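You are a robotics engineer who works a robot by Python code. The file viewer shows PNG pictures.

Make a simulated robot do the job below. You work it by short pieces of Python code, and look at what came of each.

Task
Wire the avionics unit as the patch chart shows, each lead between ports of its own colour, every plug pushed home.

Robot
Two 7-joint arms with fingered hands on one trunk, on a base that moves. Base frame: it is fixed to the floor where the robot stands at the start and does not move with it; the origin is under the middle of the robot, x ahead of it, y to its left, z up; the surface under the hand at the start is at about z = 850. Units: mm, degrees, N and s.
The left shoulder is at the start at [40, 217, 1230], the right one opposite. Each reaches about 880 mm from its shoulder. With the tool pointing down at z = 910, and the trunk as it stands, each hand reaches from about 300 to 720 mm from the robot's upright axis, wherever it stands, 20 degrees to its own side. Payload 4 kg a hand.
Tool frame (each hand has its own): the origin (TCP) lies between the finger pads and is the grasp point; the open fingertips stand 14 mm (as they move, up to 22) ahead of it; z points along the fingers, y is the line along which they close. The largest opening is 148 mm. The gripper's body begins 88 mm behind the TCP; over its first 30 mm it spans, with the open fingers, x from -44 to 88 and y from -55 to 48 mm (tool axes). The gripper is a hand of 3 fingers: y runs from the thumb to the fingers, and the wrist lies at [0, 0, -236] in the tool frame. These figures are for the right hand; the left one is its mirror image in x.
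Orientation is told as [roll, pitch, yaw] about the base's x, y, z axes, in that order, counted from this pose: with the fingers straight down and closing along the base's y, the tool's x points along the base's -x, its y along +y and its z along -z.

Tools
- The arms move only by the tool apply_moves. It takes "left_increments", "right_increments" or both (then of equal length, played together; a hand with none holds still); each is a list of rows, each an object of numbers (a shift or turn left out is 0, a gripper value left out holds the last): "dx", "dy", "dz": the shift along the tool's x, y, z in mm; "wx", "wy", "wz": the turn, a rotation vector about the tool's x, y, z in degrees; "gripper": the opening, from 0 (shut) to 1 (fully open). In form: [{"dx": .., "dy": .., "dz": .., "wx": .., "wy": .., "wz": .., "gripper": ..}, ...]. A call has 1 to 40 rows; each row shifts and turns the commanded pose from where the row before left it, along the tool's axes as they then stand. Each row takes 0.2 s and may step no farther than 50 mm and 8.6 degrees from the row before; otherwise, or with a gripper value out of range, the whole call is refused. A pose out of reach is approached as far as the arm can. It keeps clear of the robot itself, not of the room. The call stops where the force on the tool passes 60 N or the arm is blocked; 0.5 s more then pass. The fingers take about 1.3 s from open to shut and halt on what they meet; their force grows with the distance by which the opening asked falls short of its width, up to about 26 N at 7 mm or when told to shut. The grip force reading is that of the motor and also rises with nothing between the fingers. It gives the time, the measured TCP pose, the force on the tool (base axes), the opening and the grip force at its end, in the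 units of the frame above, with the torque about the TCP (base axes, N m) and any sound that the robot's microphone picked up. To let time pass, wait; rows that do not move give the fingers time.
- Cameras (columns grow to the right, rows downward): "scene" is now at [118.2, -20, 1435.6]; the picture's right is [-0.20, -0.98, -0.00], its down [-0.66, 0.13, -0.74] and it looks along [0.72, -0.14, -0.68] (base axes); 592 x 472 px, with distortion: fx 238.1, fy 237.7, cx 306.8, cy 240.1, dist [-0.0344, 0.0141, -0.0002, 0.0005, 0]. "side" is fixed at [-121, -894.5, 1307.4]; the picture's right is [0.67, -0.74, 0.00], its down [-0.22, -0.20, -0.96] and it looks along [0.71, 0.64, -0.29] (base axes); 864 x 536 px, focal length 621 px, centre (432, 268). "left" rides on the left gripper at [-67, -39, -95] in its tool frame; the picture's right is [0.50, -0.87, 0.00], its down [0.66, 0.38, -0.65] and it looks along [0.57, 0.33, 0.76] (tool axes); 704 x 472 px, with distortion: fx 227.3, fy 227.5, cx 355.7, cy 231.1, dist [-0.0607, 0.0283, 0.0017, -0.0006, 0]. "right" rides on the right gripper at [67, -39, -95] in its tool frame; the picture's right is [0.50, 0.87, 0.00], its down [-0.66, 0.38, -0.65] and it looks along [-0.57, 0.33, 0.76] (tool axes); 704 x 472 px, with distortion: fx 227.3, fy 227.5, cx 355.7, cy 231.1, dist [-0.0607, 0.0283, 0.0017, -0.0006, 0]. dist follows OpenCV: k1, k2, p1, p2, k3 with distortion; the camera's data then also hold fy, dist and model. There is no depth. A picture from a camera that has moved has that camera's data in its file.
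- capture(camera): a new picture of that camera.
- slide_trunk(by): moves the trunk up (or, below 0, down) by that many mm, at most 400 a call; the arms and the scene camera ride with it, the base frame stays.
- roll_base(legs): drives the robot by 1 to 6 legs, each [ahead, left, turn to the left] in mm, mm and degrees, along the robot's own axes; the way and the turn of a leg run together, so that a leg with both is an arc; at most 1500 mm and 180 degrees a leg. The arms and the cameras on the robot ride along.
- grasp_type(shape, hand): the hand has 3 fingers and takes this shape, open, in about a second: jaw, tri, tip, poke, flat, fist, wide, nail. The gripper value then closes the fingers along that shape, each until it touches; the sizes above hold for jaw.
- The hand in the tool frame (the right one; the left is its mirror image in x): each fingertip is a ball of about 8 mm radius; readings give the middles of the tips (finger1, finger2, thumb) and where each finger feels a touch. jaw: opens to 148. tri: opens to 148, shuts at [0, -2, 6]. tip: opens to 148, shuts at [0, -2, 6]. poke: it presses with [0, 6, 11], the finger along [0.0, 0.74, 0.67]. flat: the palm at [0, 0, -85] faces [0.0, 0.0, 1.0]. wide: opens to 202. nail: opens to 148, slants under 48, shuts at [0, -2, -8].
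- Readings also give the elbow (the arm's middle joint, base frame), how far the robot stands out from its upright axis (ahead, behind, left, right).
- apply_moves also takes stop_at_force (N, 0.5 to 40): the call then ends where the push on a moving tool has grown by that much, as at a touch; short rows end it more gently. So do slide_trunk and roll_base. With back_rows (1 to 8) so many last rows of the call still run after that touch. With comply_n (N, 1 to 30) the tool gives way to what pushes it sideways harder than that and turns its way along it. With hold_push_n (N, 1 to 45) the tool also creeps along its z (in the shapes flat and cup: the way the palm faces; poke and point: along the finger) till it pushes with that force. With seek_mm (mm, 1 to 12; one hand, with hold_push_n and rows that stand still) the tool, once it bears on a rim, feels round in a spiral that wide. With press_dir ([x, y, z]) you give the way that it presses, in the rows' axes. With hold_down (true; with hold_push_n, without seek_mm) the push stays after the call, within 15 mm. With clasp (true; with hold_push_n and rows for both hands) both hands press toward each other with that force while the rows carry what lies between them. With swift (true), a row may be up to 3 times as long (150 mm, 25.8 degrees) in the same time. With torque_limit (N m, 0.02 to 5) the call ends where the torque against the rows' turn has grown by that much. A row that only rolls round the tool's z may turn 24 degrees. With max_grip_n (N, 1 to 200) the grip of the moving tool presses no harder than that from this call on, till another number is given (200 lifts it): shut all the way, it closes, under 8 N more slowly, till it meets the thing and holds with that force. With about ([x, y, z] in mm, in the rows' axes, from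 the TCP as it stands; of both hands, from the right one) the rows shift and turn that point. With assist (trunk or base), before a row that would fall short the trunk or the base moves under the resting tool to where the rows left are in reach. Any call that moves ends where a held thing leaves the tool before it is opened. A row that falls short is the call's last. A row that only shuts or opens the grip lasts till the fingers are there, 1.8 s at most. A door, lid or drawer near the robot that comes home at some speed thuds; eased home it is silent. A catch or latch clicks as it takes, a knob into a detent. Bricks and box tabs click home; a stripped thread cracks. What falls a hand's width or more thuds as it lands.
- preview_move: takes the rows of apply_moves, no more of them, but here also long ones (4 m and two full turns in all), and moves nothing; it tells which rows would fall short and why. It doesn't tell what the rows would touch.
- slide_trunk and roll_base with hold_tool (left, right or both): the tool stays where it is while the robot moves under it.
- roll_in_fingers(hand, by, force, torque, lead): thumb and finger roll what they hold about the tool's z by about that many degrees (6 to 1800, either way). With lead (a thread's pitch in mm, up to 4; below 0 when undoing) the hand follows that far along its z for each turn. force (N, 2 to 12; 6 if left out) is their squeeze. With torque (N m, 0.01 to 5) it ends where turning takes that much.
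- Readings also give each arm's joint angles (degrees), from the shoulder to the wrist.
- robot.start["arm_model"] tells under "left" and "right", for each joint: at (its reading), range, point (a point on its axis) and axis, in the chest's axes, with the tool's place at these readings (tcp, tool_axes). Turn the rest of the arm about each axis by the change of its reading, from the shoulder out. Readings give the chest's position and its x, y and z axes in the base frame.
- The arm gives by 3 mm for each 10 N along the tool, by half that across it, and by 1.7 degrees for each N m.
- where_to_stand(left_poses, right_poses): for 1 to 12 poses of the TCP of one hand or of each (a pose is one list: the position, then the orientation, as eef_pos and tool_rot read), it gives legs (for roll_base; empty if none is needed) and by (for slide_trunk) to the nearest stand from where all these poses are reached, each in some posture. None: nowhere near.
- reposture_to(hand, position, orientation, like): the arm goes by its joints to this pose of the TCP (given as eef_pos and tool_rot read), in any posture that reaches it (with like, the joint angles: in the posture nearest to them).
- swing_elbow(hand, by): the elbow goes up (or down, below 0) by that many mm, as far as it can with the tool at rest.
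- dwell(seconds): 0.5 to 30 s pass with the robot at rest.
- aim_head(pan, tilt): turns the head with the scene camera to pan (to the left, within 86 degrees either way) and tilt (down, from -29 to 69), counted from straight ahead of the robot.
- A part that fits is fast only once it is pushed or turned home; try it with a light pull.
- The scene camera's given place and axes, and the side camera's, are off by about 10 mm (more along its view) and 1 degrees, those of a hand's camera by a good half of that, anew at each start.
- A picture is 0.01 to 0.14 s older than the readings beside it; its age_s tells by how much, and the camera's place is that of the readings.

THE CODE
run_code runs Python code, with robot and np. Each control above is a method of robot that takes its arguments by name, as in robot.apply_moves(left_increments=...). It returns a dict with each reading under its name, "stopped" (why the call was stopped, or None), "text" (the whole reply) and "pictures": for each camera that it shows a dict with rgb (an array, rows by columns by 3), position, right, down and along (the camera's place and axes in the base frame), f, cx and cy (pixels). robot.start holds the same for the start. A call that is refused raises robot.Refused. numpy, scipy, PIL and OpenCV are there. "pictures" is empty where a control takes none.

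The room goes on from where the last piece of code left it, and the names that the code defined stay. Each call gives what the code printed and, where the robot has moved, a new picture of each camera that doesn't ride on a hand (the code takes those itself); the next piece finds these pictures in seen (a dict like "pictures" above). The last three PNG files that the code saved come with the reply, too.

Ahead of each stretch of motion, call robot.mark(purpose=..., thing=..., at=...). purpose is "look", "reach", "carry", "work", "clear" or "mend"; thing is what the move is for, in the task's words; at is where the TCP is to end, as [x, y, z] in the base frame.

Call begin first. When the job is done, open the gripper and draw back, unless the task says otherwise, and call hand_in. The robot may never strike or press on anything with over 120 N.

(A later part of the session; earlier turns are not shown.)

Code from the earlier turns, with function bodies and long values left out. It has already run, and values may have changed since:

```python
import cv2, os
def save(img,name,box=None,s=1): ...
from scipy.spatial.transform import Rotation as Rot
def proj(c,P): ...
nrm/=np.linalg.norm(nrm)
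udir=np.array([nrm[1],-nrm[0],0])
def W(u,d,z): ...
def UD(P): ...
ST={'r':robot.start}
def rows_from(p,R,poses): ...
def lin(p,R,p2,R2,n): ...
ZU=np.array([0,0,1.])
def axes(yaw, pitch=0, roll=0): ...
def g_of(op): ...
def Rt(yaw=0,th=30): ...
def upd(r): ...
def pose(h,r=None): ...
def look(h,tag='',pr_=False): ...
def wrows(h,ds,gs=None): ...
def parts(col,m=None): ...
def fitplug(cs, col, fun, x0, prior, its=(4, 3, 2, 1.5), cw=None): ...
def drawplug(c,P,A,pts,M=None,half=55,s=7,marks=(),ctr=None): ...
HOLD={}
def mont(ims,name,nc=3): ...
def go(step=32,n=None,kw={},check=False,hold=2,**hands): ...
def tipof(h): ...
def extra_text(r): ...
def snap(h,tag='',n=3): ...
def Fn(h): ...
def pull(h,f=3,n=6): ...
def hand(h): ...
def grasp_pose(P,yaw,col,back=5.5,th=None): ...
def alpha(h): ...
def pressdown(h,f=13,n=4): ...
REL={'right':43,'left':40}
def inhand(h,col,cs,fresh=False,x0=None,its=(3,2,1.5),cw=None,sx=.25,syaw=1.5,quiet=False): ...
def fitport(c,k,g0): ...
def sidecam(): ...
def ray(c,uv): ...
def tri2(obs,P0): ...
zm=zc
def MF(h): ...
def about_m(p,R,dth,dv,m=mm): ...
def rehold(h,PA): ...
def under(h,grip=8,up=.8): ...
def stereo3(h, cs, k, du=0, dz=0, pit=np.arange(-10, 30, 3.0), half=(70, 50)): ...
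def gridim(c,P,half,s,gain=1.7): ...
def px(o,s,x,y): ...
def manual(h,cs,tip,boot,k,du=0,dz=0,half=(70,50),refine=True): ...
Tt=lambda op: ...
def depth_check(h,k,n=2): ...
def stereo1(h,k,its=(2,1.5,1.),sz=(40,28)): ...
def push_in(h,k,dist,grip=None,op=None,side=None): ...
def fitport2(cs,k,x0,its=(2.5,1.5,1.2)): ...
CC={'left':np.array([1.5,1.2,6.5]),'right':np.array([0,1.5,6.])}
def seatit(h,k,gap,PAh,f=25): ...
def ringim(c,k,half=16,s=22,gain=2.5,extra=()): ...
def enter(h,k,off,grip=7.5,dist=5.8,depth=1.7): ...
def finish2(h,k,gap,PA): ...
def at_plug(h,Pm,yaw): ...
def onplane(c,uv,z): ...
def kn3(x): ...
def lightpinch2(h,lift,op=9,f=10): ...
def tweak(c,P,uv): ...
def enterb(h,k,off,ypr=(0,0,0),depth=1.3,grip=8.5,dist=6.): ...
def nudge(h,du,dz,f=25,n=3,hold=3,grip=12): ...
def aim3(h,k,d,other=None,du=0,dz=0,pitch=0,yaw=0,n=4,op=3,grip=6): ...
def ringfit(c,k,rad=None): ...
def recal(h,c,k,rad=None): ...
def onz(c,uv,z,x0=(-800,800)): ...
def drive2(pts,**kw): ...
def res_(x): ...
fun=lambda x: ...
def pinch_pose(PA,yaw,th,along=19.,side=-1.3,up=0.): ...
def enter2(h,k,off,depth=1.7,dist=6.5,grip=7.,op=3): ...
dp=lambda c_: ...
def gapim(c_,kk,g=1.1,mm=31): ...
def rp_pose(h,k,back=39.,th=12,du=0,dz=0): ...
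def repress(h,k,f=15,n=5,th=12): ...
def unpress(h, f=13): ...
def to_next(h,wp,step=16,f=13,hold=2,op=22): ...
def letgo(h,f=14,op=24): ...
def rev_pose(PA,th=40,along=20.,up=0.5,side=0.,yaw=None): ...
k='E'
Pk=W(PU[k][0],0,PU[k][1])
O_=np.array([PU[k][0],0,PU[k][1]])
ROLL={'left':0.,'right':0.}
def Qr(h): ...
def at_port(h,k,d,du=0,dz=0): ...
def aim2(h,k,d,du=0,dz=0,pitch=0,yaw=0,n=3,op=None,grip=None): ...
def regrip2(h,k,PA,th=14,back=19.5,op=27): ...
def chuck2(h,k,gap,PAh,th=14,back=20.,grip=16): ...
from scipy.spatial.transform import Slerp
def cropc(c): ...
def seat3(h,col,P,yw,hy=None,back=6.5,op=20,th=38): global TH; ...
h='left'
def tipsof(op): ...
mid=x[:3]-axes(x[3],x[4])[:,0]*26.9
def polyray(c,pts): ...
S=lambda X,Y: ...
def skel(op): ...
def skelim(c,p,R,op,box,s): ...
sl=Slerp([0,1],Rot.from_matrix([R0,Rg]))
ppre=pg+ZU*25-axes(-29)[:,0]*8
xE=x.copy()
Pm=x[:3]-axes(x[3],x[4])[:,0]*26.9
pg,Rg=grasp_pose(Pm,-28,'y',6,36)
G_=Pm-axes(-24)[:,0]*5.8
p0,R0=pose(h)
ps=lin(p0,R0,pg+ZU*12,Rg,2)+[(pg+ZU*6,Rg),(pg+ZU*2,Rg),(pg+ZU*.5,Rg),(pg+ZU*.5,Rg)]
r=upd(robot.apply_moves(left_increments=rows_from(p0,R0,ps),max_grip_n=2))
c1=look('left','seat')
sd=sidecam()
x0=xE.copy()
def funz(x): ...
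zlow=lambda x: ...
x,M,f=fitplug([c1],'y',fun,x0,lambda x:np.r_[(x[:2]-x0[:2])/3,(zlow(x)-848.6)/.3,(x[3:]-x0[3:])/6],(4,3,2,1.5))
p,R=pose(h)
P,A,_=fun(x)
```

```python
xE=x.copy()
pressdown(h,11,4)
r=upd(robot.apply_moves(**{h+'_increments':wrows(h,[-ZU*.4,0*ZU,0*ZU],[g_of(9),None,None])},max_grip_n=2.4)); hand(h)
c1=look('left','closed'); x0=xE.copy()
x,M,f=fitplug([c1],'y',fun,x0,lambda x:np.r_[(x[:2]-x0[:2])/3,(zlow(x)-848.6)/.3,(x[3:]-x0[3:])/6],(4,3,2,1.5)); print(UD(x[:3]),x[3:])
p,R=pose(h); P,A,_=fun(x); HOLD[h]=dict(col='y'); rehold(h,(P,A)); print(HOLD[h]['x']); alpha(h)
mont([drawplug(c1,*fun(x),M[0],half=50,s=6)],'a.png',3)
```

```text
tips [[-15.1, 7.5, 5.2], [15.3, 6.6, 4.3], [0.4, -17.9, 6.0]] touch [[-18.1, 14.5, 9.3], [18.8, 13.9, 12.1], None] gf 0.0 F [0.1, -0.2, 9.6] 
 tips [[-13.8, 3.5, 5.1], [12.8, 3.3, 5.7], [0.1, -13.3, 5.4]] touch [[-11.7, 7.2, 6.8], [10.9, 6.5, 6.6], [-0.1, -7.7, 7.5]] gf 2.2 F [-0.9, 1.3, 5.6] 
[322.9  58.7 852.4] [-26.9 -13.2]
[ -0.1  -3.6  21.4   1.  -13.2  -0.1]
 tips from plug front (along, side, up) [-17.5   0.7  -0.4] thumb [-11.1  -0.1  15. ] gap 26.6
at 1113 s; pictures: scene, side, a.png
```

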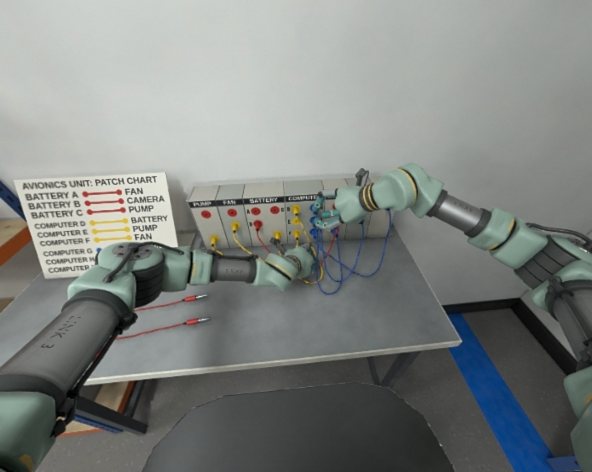

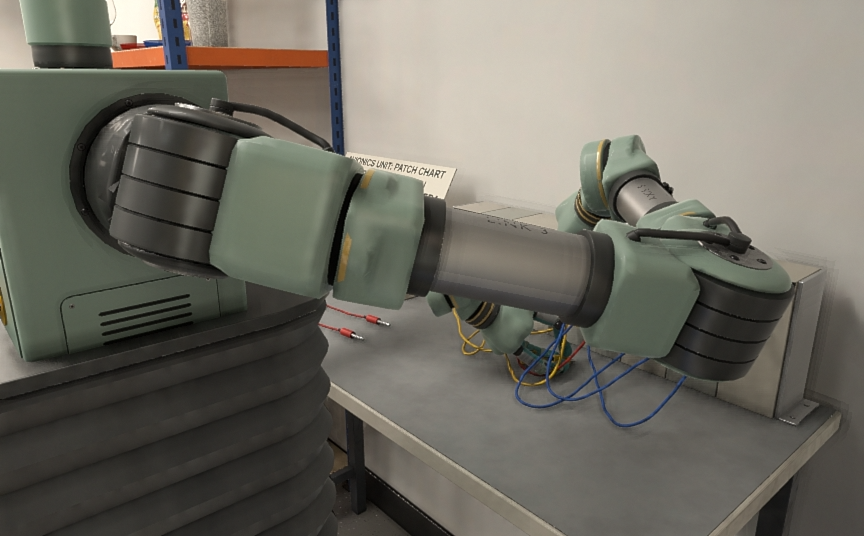

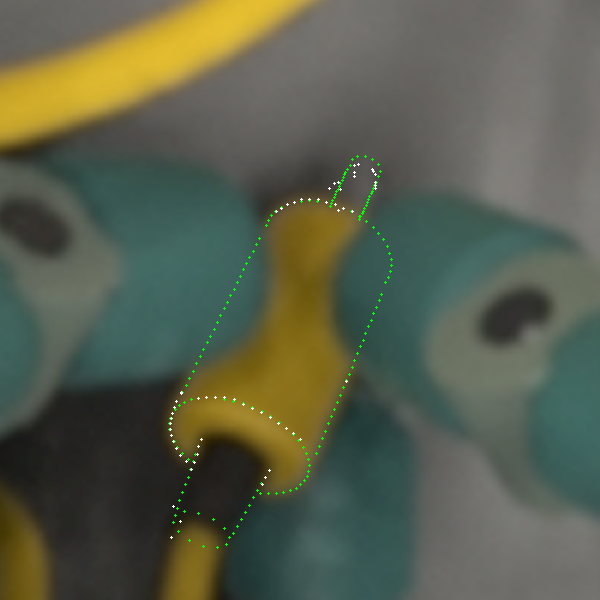

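```python
robot.mark(purpose='carry',thing='yellow plug for COMPUTER E',at=list(W(272,50,952)))
r=upd(robot.apply_moves(**{h+'_increments':wrows(h,[ZU*3,ZU*4,ZU*5-nrm*1,ZU*5-nrm*2,0*ZU])},max_grip_n=2.0)); hand(h)
c1=snap('left','held')
```

```text
tips [[-13.8, 6.7, 6.0], [13.2, 4.4, 5.5], [-0.1, -11.8, 5.2]] touch [[-7.4, 4.6, 6.0], [6.2, 4.1, 5.1], [-0.9, -5.3, 8.2]] gf 1.2 F [0.1, 0.1, -0.4]
at 1114 s; pictures: scene, side
```

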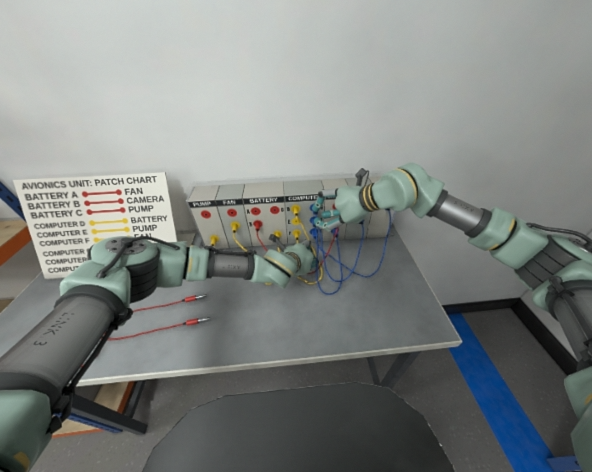

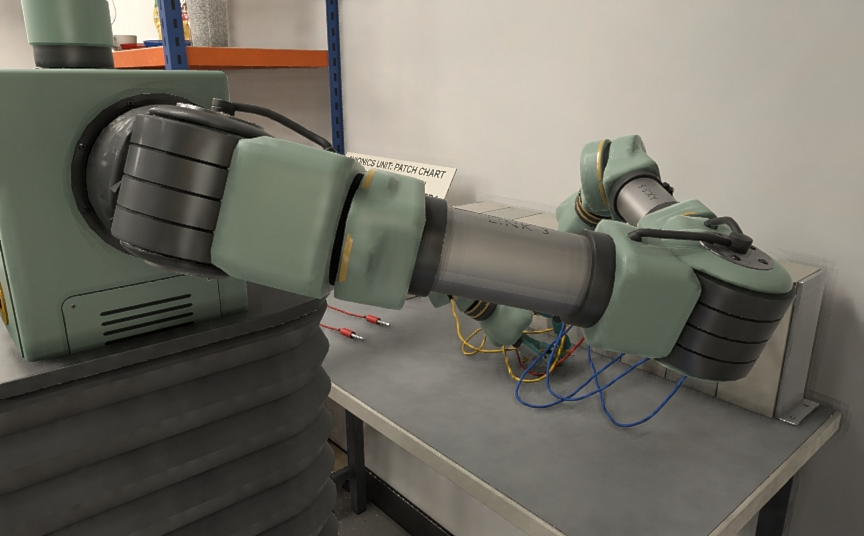

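```python
c1=look('left','x'); ims=inhand(h,'y',[c1],x0=HOLD[h]['x'],its=(4,3,2,1.5)); alpha(h); mont(ims,'a.png'); print(UD(pose(h)[0]))
```

```text
left in tool [  1.   -1.   24.2   0.3 -14.8   0. ] n [85] | tip udz [323.5  60.8 862.8] ypr [-27.5 -15.1   0.1]
 tips from plug front (along, side, up) [-19.6   1.4   0.5] thumb [-13.9   1.2  16.9] gap 27.0
[307.2  89.7 879.8]
at 1114 s; pictures: a.png
```

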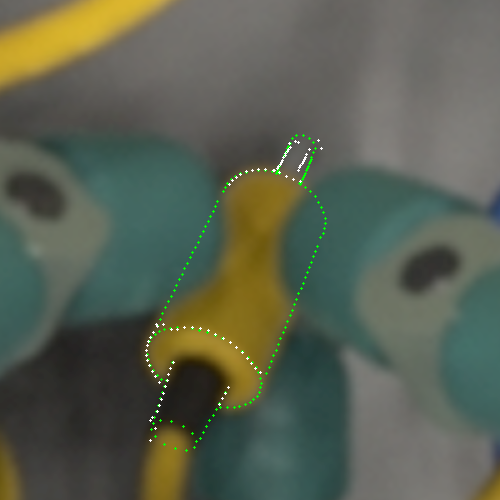

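```python
pE,RE=at_port('left','E',10); p0,R0=pose('left')
sl=Slerp([0,1],Rot.from_matrix([R0,RE]))
robot.mark(purpose='carry',thing='yellow plug for COMPUTER E',at=list(pE))
r=go(22,left=dict(wp=[(W(292,90,925),sl(.55).as_matrix()),(pE-nrm*16,RE),(pE,RE)])); hand(h); print(extra_text(r))
```

```text
tips [[-13.8, 6.7, 6.0], [13.2, 4.4, 5.5], [-0.1, -11.8, 5.2]] touch [[-6.6, 6.0, 5.9], [6.6, 4.4, 6.1], [-0.9, -4.5, 8.5]] gf 2.2 F [0.0, 0.6, 0.7] 
[]
at 1118 s; pictures: scene, side
```

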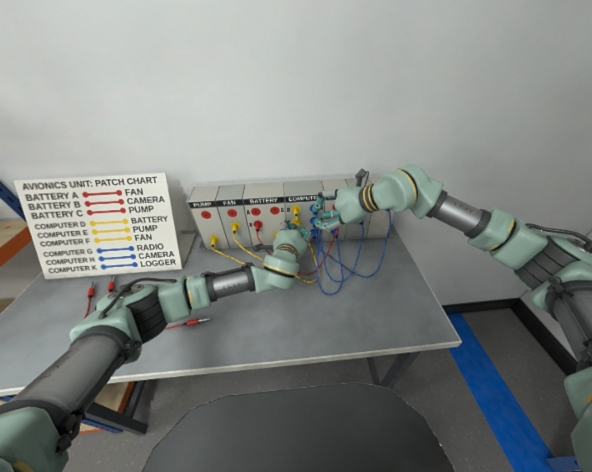

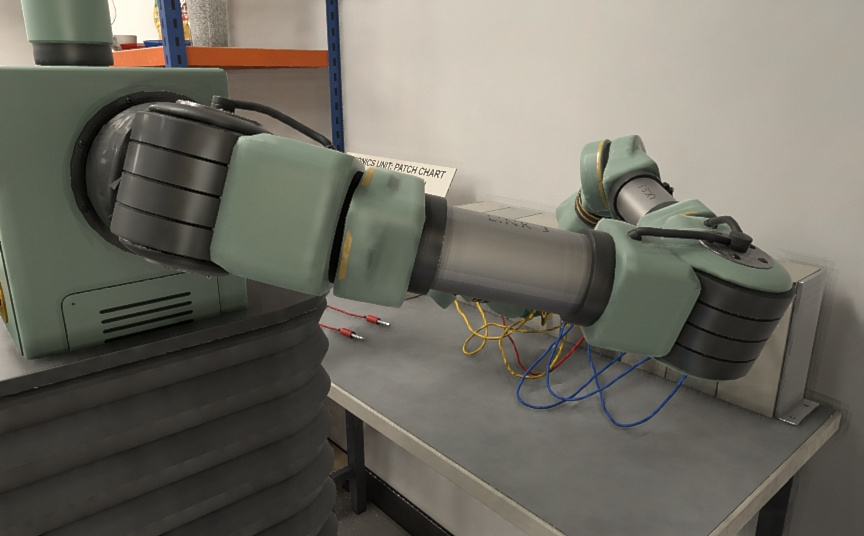

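```python
c1=look('left','s'); c2=look('right','s')
inhand(h,'y',[c1],x0=HOLD[h]['x'],its=(4,3,2,1.5)); alpha(h); x_mono=HOLD[h]['x'].copy()
a=gridim(c1,Pk-nrm*10,25,14,gain=2.2); b=gridim(c2,Pk-nrm*14,25,14,gain=2.2)
mont([a,b],'b.png',2)
print(proj(c1,Pk),proj(c2,Pk),proj(c1,tipof(h)),proj(c2,tipof(h)))
p,R=pose(h); H=HOLD[h]
mont([drawplug(c_,p+R@H['P'],R@H['A'],parts('y'),half=hf,s=s,marks=[Pk]) for c_,hf,s in((c1,50,7),(c2,35,10))],'a.png',2)
```

```text
left in tool [  1.8  -1.   24.1  -1.7 -14.5  -0. ] n [67] | tip udz [276.1  13.4 944.8] ypr [ -1.5   1.1 -34.2]
 tips from plug front (along, side, up) [-19.5   1.5   0.5] thumb [-13.7   1.6  16.9] gap 27.0
origin 346 163 scale 14
origin 356 94 scale 14
[[375.8 179.3]] [[381.8 105.9]] [[367.5 189.5]] [[381.8 120.2]]
at 1123 s; pictures: b.png, a.png
```

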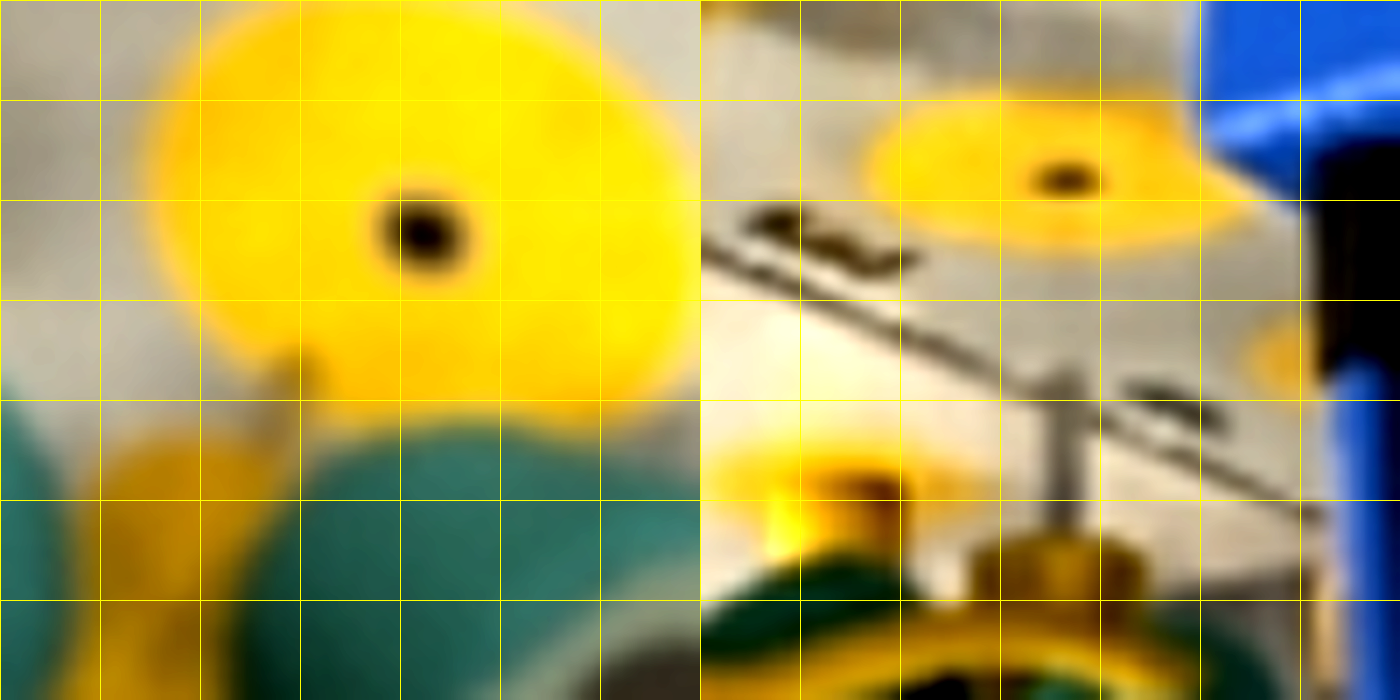

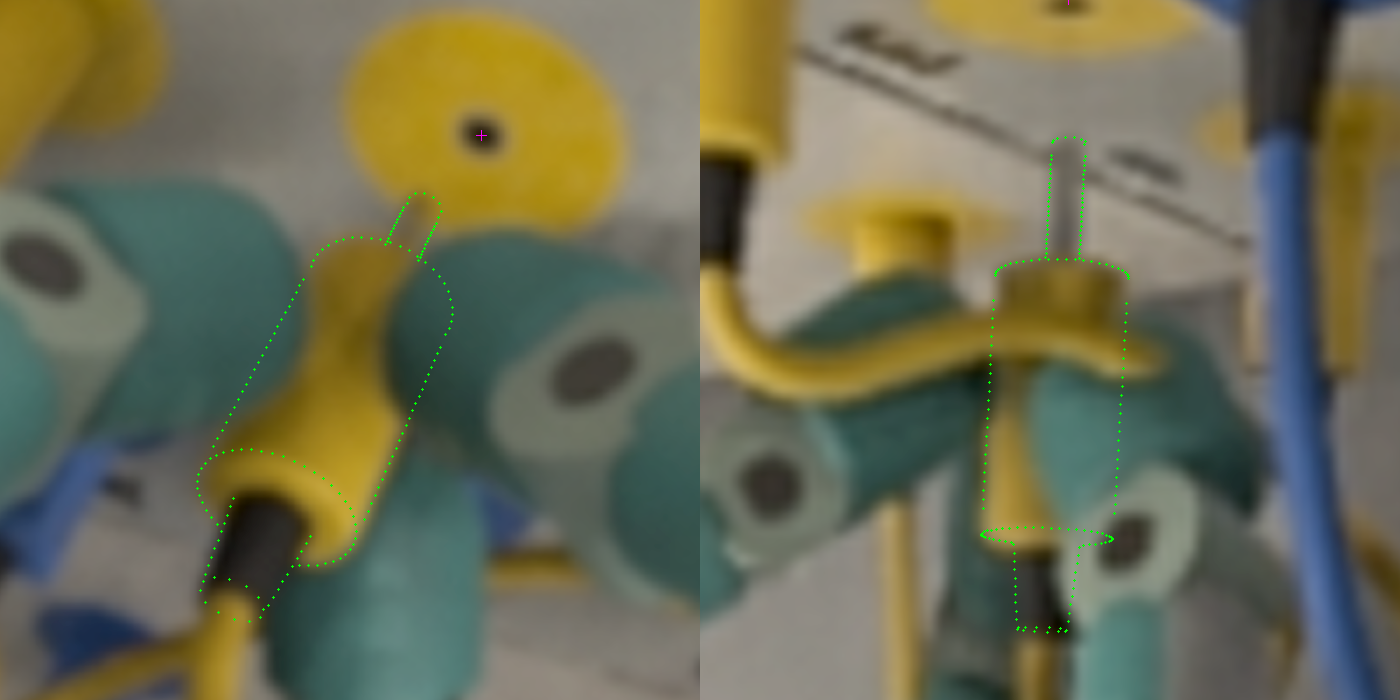

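```python
c1t=tweak(c1,Pk,px((346,163),14,424,233)); c2t=tweak(c2,Pk,px((356,94),14,368,181))
q,e=tri2([(c1t,px((346,163),14,299,371)),(c2t,px((356,94),14,366,373))],tipof(h)); off=(UD(q)+UD(tipof(h)))/2-O_; print(UD(q)-O_,e,off)
robot.mark(purpose='work',thing='yellow plug into COMPUTER E',at=list(at_port(h,k,-13.5)[0]))
v=-udir*off[0]-ZU*off[2]; aa=off[1]-3.2
r=upd(robot.apply_moves(**{h+'_increments':wrows(h,[v*.5+nrm*aa*.35,v*.5+nrm*aa*.4,nrm*aa*.25,0*ZU,0*ZU])})); hand(h)
c1=look('left','s'); c2=look('right','s')
inhand(h,'y',[c1],x0=HOLD[h]['x'],its=(2,1.5)); alpha(h); print(UD(tipof(h))-O_)
a=gridim(c1,Pk-nrm*6,22,16,gain=2.2); b=gridim(c2,Pk-nrm*10,22,16,gain=2.2)
mont([a,b],'b.png',2)
print(proj(c1,Pk),proj(c2,Pk),proj(c1,tipof(h)),proj(c2,tipof(h)))
p,R=pose(h); H=HOLD[h]
mont([drawplug(c_,p+R@H['P'],R@H['A'],parts('y'),half=hf,s=s,marks=[Pk]) for c_,hf,s in((c1,50,7),(c2,35,10))],'a.png',2)
```

```text
[-0.9 13.1 -2.7] [ 0.3 -0.2  0.4  0.3] [-0.9 13.3 -2.5]
 tips [[-13.8, 6.7, 6.0], [12.1, 5.2, 6.0], [-0.1, -11.8, 5.2]] touch [[-7.7, 4.9, 6.5], [6.7, 3.5, 5.9], [-0.4, -4.2, 7.5]] gf 2.0 F [-0.9, -0.3, 0.2] 
left in tool [  1.7  -0.9  24.3  -1.3 -14.5  -0. ] n [80] | tip udz [277.9   1.2 947.5] ypr [ -1.2   0.9 -34.3]
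 tips from plug front (along, side, up) [-19.6   2.1   0.2] thumb [-13.9   1.6  17. ] gap 25.9
[1.1 1.2 0.4]
origin 342 170 scale 16
origin 359 93 scale 16
[[367.4 186.7]] [[382.4 105.7]] [[367.3 189.1]] [[383.  106.5]]
at 1125 s; pictures: scene, side, b.png, a.png
```

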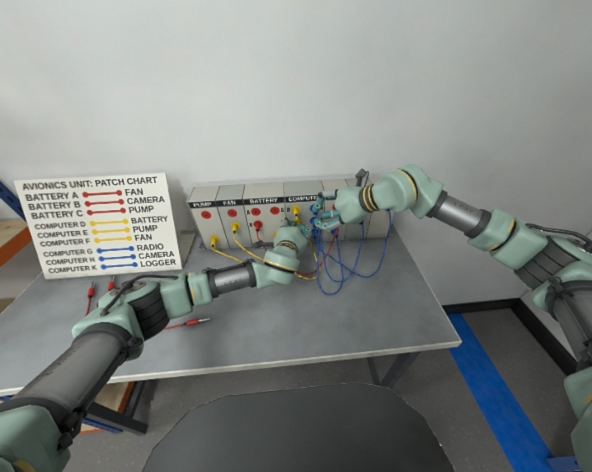

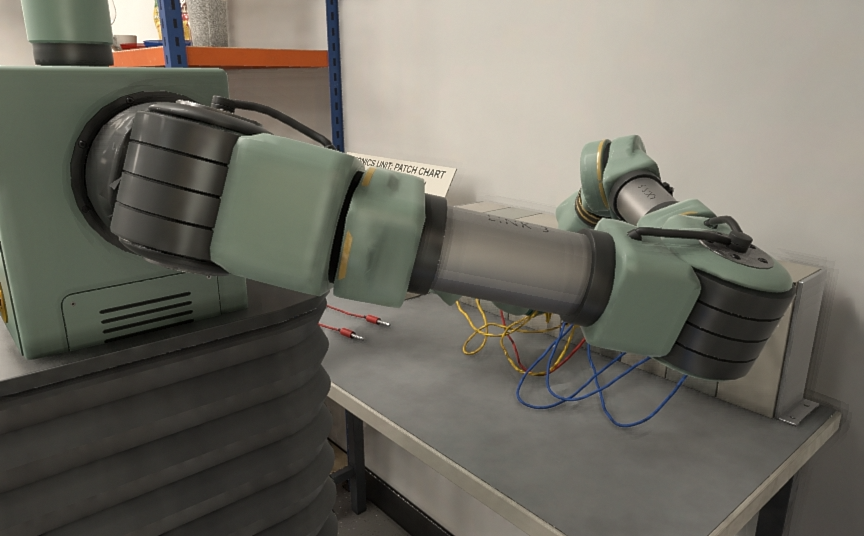

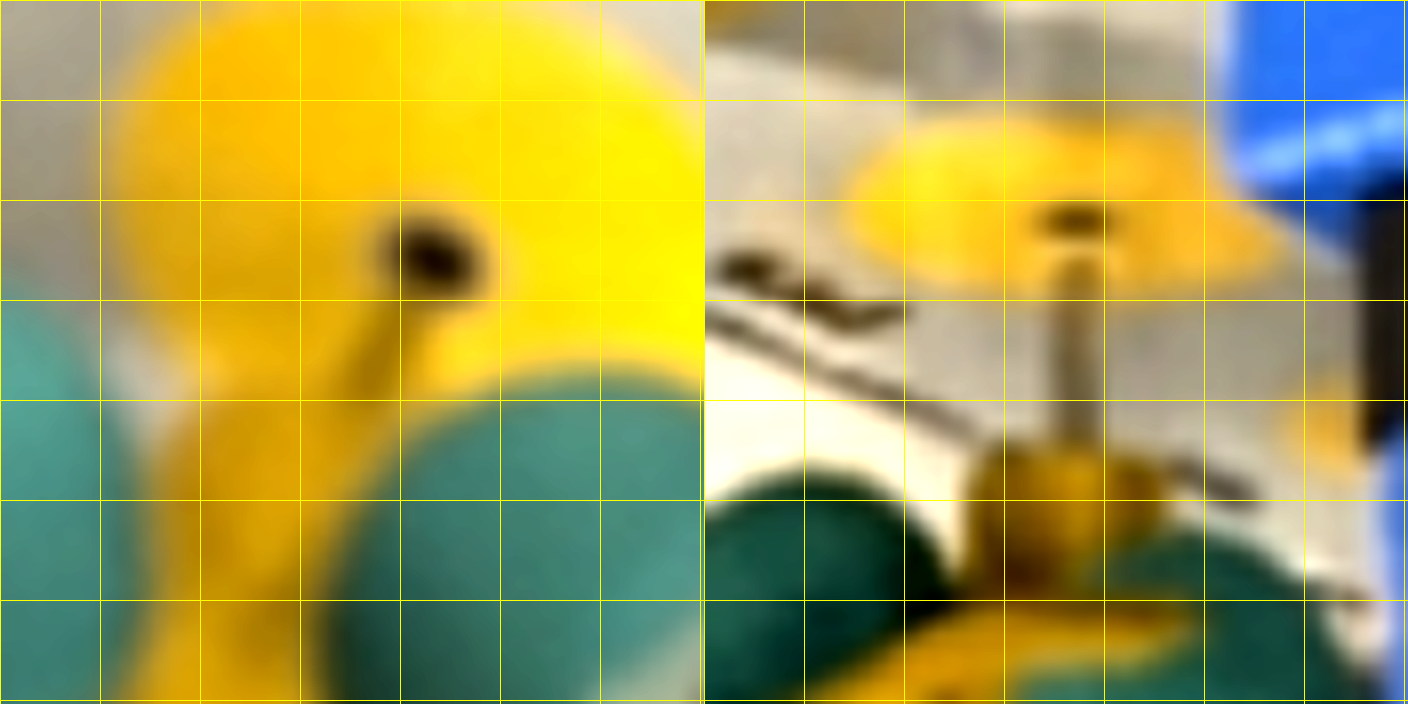

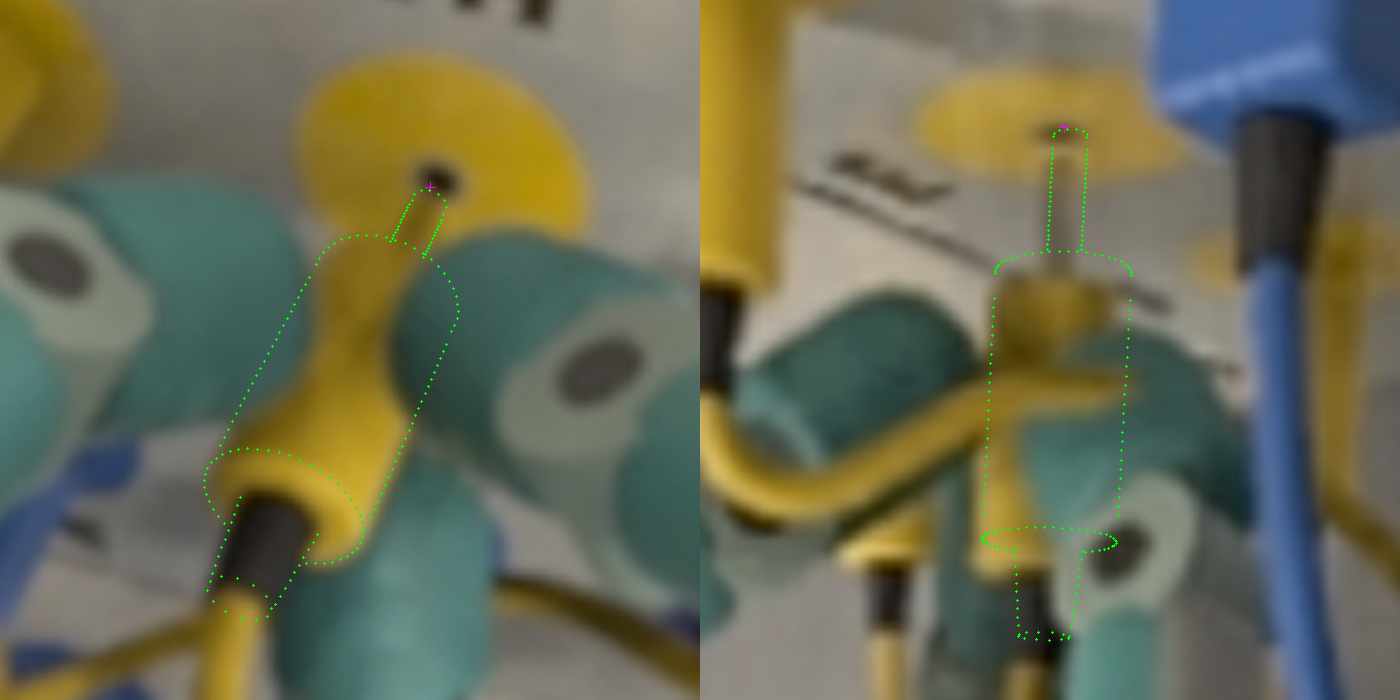

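```python
c1t=tweak(c1,Pk,px((342,170),16,433,260)); c2t=tweak(c2,Pk,px((359,93),16,372,221))
q,e=tri2([(c1t,px((342,170),16,404,303)),(c2t,px((359,93),16,376,257))],tipof(h)); off=UD(q)-O_; print(off,e)
off[[0,2]]=np.clip(off[[0,2]],-.5,.5)
r=upd(robot.apply_moves(**{h+'_increments':wrows(h,[-udir*off[0]-ZU*off[2]+nrm*.8]+[nrm*1.6]*5+[0*ZU]*3)})); print('F',MF(h)); hand(h)
c1=look('left','s'); c2=look('right','s')
inhand(h,'y',[c1],x0=HOLD[h]['x'],its=(2,1.5)); alpha(h); print(UD(tipof(h))-O_)
x,PA,im=fitport(c1,k,8); x2,PA_2,im2=fitport(c2,k,8); mont([im,im2],'a.png',2)
```

```text
[ 0.5  2.4 -0.4] [ 0.2 -0.1  0.2  0.2]
F [-0.4  3.5  0.4]
 tips [[-13.8, 6.7, 6.0], [12.1, 5.2, 6.0], [-0.1, -11.8, 5.2]] touch [[-7.9, 4.2, 5.6], [6.3, 4.7, 6.5], [-1.5, -4.1, 7.8]] gf 1.5 F [-3.6, 0.7, 0.7] 
left in tool [  2.   -0.4  23.5  -2.6 -13.6  -0. ] n [75] | tip udz [277.2  -5.9 947.5] ypr [ -1.8   2.3 -34. ]
 tips from plug front (along, side, up) [-18.7   2.1   0.6] thumb [-12.8   1.7  17.4] gap 25.9
[ 0.3 -5.9  0.4]
in port E gap,yaw,pitch,du,dz [ 7.6 -1.7  2.2  0.1  0.1] n 63
in port E gap,yaw,pitch,du,dz [11.8  0.6 -3.2 -0.3  0.1] n 87
at 1127 s; pictures: scene, side, a.png
```

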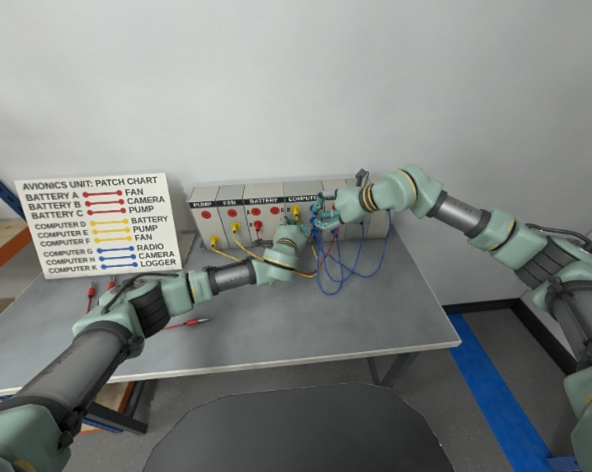

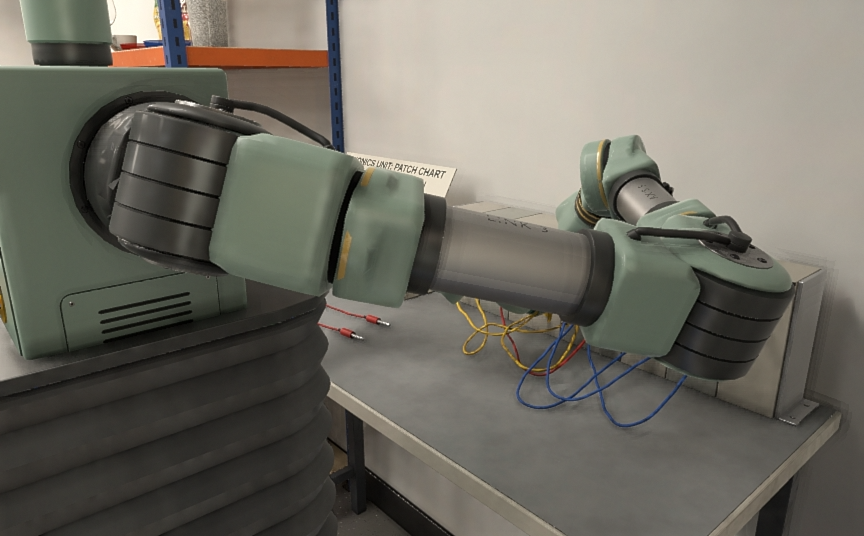

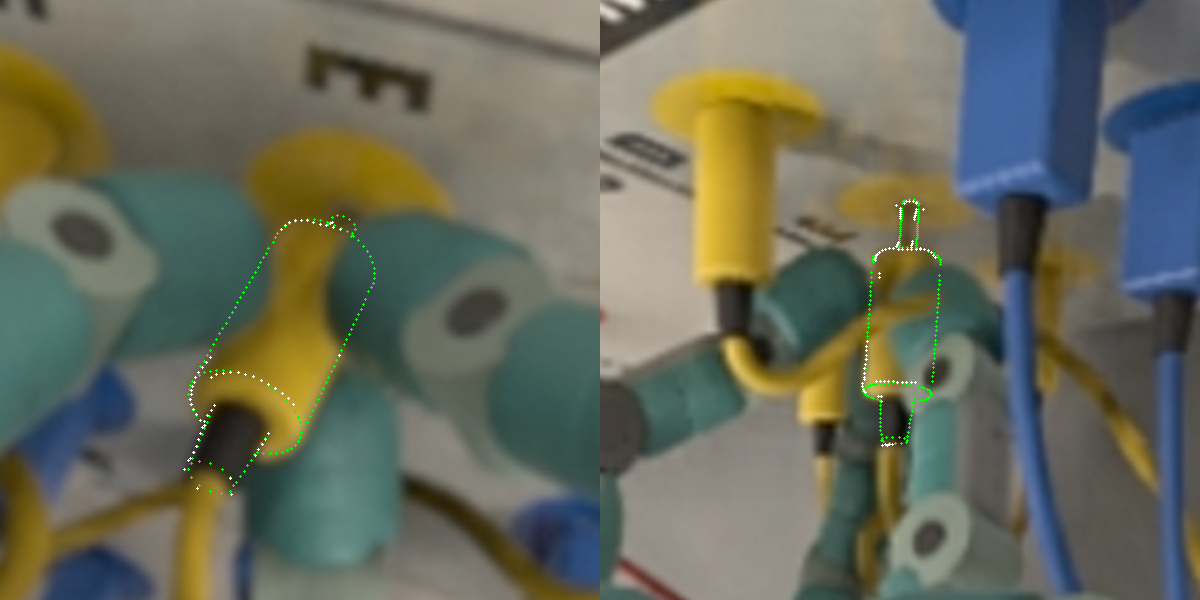

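```python
r=upd(robot.apply_moves(**{h+'_increments':wrows(h,[nrm*.6+ZU*.3,nrm*1.3,nrm*1.3,nrm*1.3,0*ZU,0*ZU],[g_of(3)]+[None]*5)},max_grip_n=6)); print('F',MF(h)); hand(h)
c1=look('left','s'); c2=look('right','s'); c2=tweak(c2,Pk,px((359,93),16,372,221))
x,PA,im=fitport(c1,k,7); x2,PA_2,im2=fitport(c2,k,8); mont([im,im2],'a.png',2)
```

```text
F [-0.1  5.6 -0.1]
 tips [[-12.9, 5.5, 5.6], [12.1, 5.2, 6.0], [-0.3, -9.1, 4.2]] touch [[-6.5, 4.7, 5.5], [6.4, 3.9, 5.1], [-1.1, -4.3, 7.0]] gf 5.8 F [-4.5, 1.8, 0.4] 
in port E gap,yaw,pitch,du,dz [ 3.9 -1.1 -0.7  0.1  0.2] n 58
in port E gap,yaw,pitch,du,dz [ 6.1  0.2 -2.6  0.1 -0. ] n 69
at 1128 s; pictures: scene, side, a.png
```

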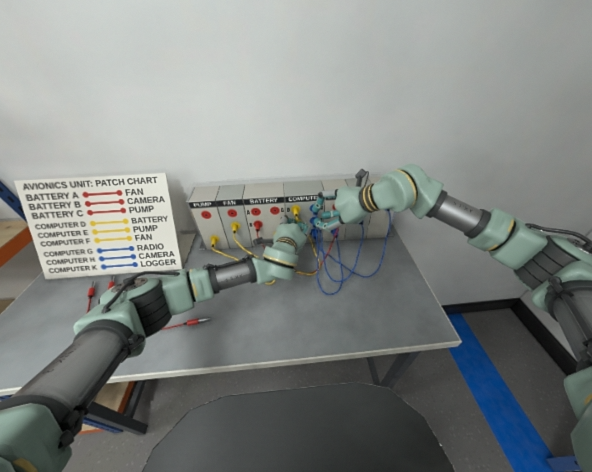

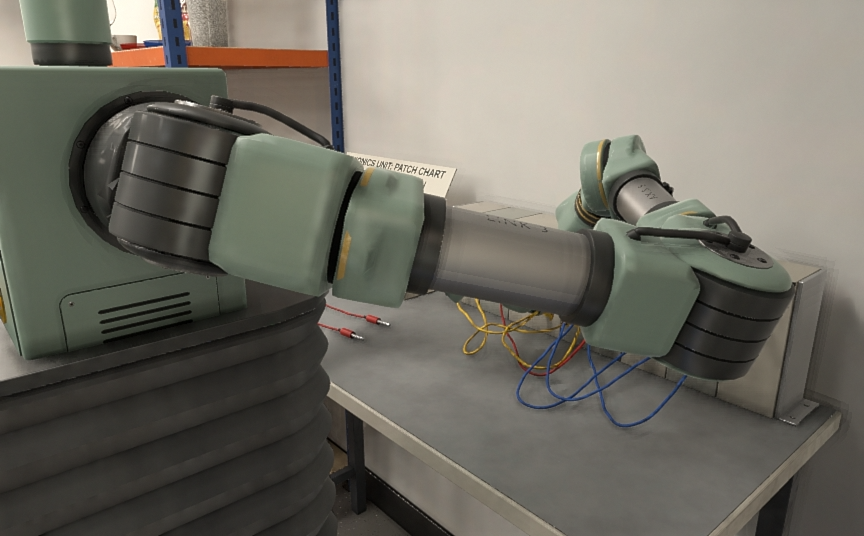

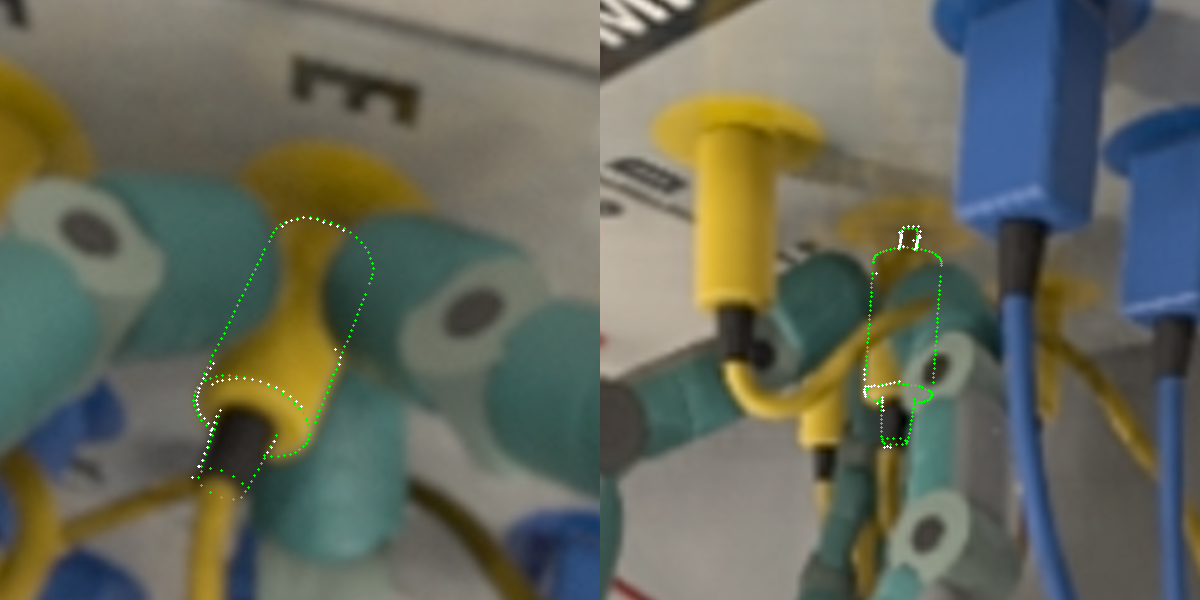

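```python
p0,R0=pose(h); R=Qr(h)@Rt(0,15); gap=4.8
p=Pk-nrm*(gap+19.8)-R@CC[h]; print('shift',R0.T@(p+R@CC[h]-p0-R0@CC[h]))
ps=[(p0-nrm*.8,R0,g_of(21.5))]+lin(p0-nrm*.8,R0,p,R,2)+[(p,R)]*2
r=upd(robot.apply_moves(left_increments=rows_from(p0,R0,ps),max_grip_n=18)); hand(h); print(MF(h))
c1=look('left','s'); c2=look('right','s'); c2=tweak(c2,Pk,px((359,93),16,372,221))
x,PA,im=fitport(c1,k,5); x2,PA_2,im2=fitport(c2,k,6); mont([im,im2,zm(c2,Pk-nrm*25,42,7,gain=1.5)],'a.png',3)
p,R=pose(h); print('chuck centre from plug front',PA[1].T@(p+R@CC[h]-PA[0]))
```

```text
shift [-0.4  6.7 -3.3]
 tips [[-16.4, 10.0, 6.1], [16.6, 10.0, 6.1], [0.3, -18.6, 4.4]] touch None gf 0.0 F [0.8, 0.3, 0.1] 
[-0.6 -0.1  0.5]
in port E gap,yaw,pitch,du,dz [ 4.3 -0.6  0.7  0.2  0.4] n 90
in port E gap,yaw,pitch,du,dz [ 6.2 -0.7 -6.   0.  -0. ] n 112
origin 338 89 scale 7
chuck centre from plug front [-19.3   0.1  -1. ]
at 1131 s; pictures: scene, side, a.png
```

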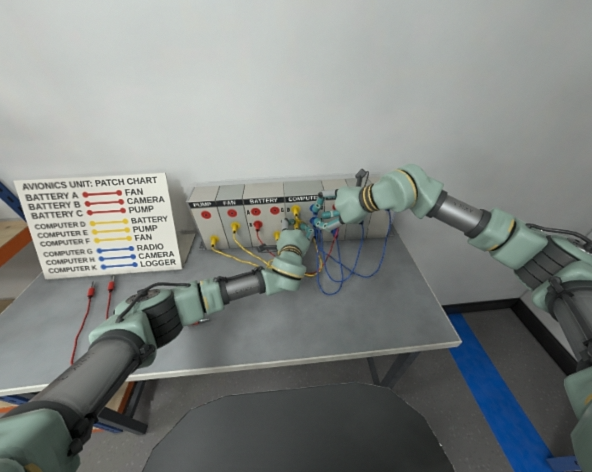

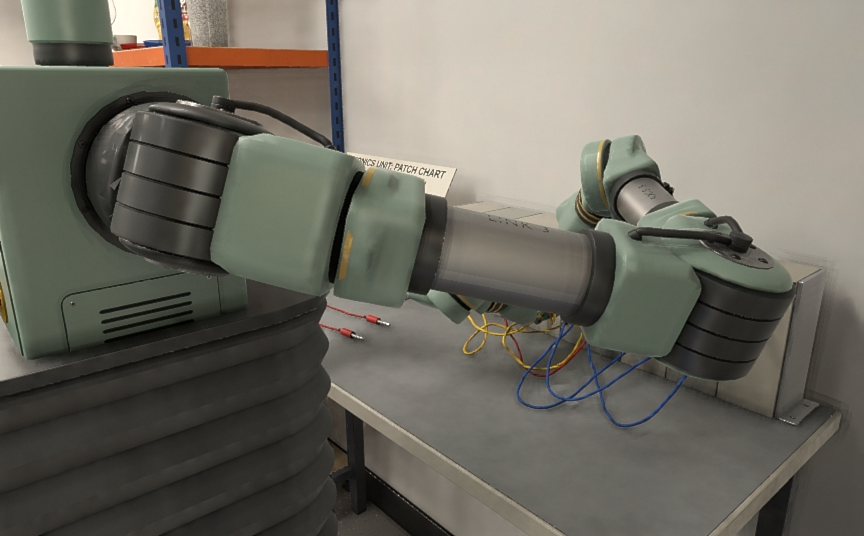

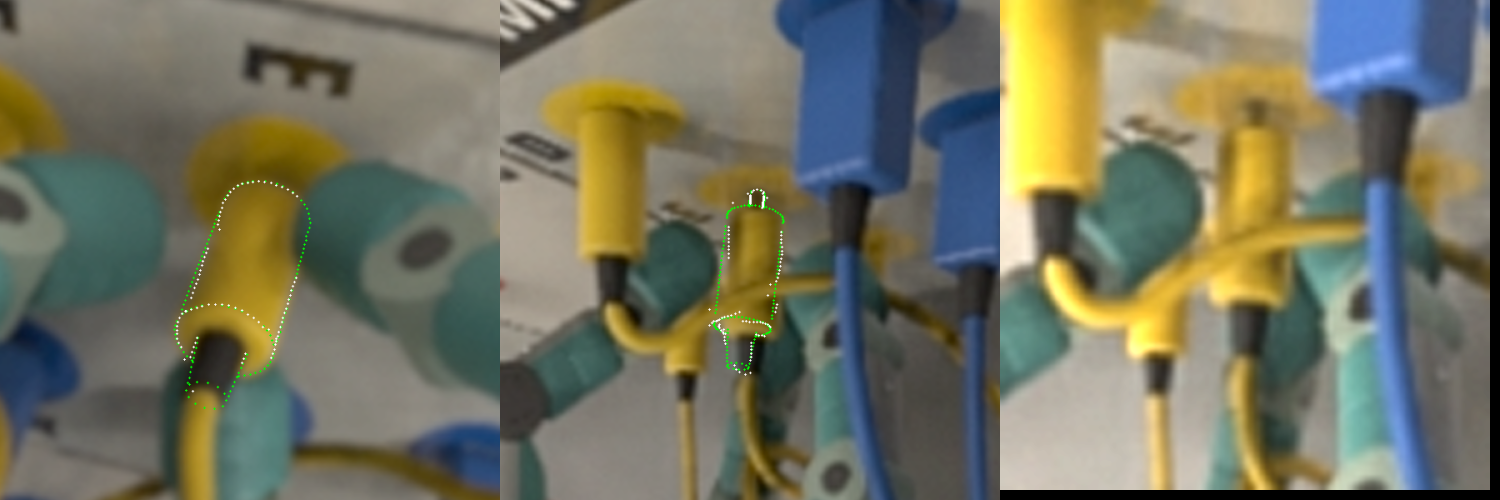

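```python
ok=chuck2(h,k,4.8,PA,th=15); print(ok)
if ok:
    F=MF(h); sn=nudge(h,0,np.clip(F[2]*.3,-1.5,1.5)+1.0,f=22,n=3,hold=4,grip=26); print(sn)
c1=look('left','s'); c2=look('right','s'); c2=tweak(c2,Pk,px((359,93),16,372,221))
mont([gapim(c1,k),gapim(c2,k)],'a.png',2)
```

```text
tips [[-10.5, 6.5, 6.0], [9.8, 6.1, 6.0], [0.9, -11.8, 5.6]] touch [[-5.6, 4.4, 4.2], [4.8, 4.4, 5.4], [0.5, -8.0, 7.1]] gf 16.4 F [1.7, 0.4, 2.1] 
F [-0.4 -1.   1.3]
True
nudge F [-4.4 20.1  2.1] tip d -15.9 ['heard: snap']
 tips [[-10.9, 6.7, 6.0], [9.1, 7.2, 6.3], [0.3, -11.6, 5.0]] touch [[-6.3, 4.8, 5.2], [4.9, 4.3, 4.7], [-1.1, -6.4, 5.5]] gf 26.2 F [-19.4, 6.8, 2.1] snap
True
at 1135 s; pictures: scene, side, a.png
```

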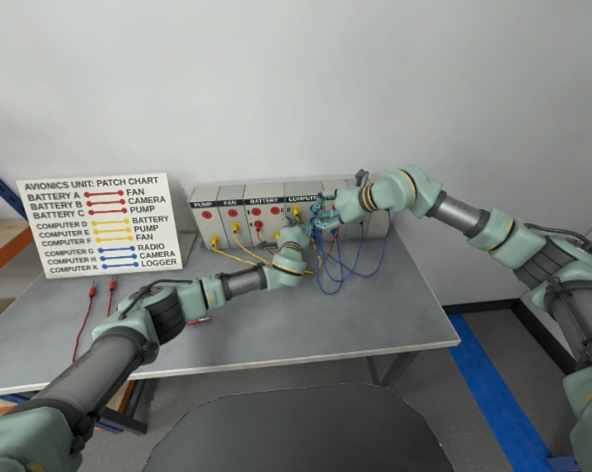

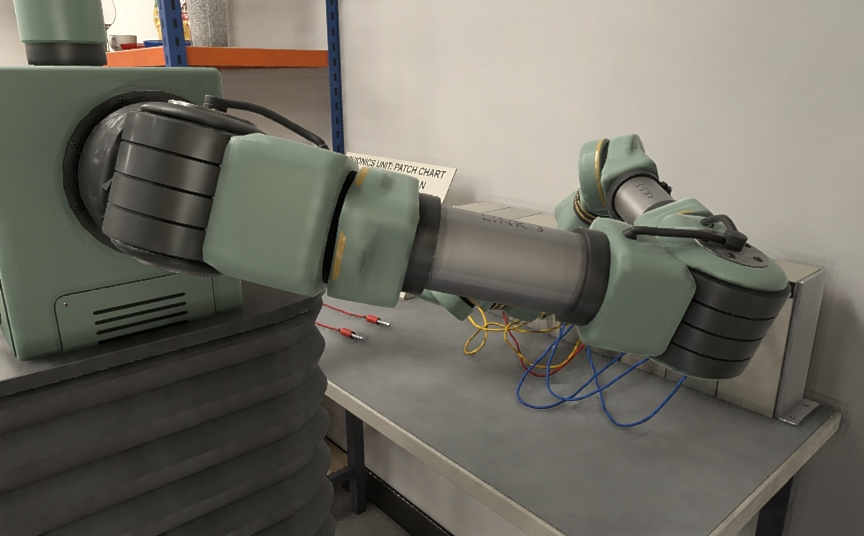

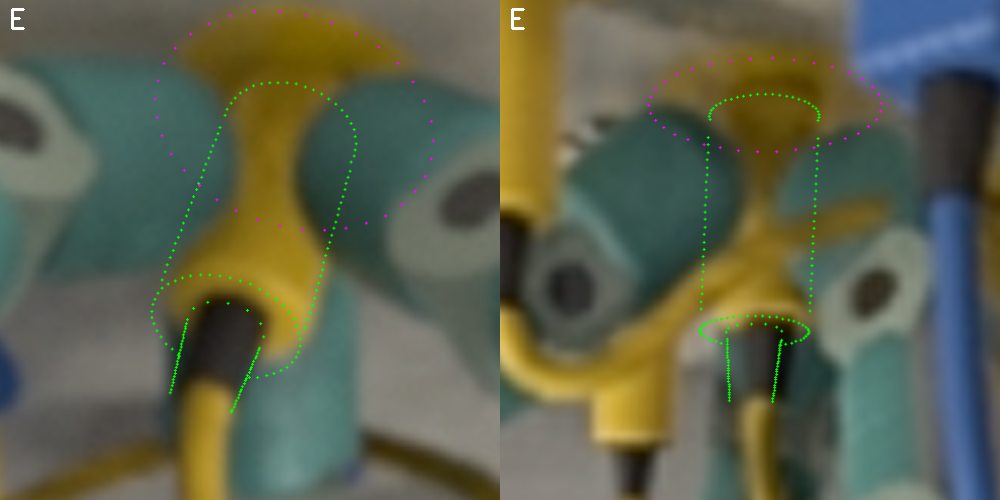

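```python
print(ST['r']['t'],Fn(h))
robot.mark(purpose='work',thing='yellow plug in COMPUTER E',at=list(pose(h)[0]))
R=pose(h)[1]
r=upd(robot.apply_moves(left_increments=wrows(h,[-nrm*1.5+udir*-.5,-nrm*1.5+udir*-.5]+[0*ZU]*4),hold_push_n=1,press_dir=[float(v) for v in R.T@nrm])); print(Fn(h),extra_text(r))
print(pull(h,3,5)); hand(h)
c1=look('left','s'); c2=look('right','s')
mont([gapim(c1,k),gapim(c2,k),gapim(c2,'D')],'a.png',3)
```

```text
1135.1 [-4.4 20.1  2.1]
[1.6 0.1 0.3] []
pull F [ 2.3 -3.5  1. ] went back 0.4 []
True
 tips [[-11.7, 5.9, 6.2], [8.7, 6.1, 6.0], [0.3, -11.6, 5.0]] touch [[-7.0, 3.9, 4.2], [5.0, 4.0, 4.8], [-0.9, -7.0, 6.5]] gf 25.8 F [3.2, -2.7, 1.0]
at 1138 s; pictures: scene, side, a.png
```

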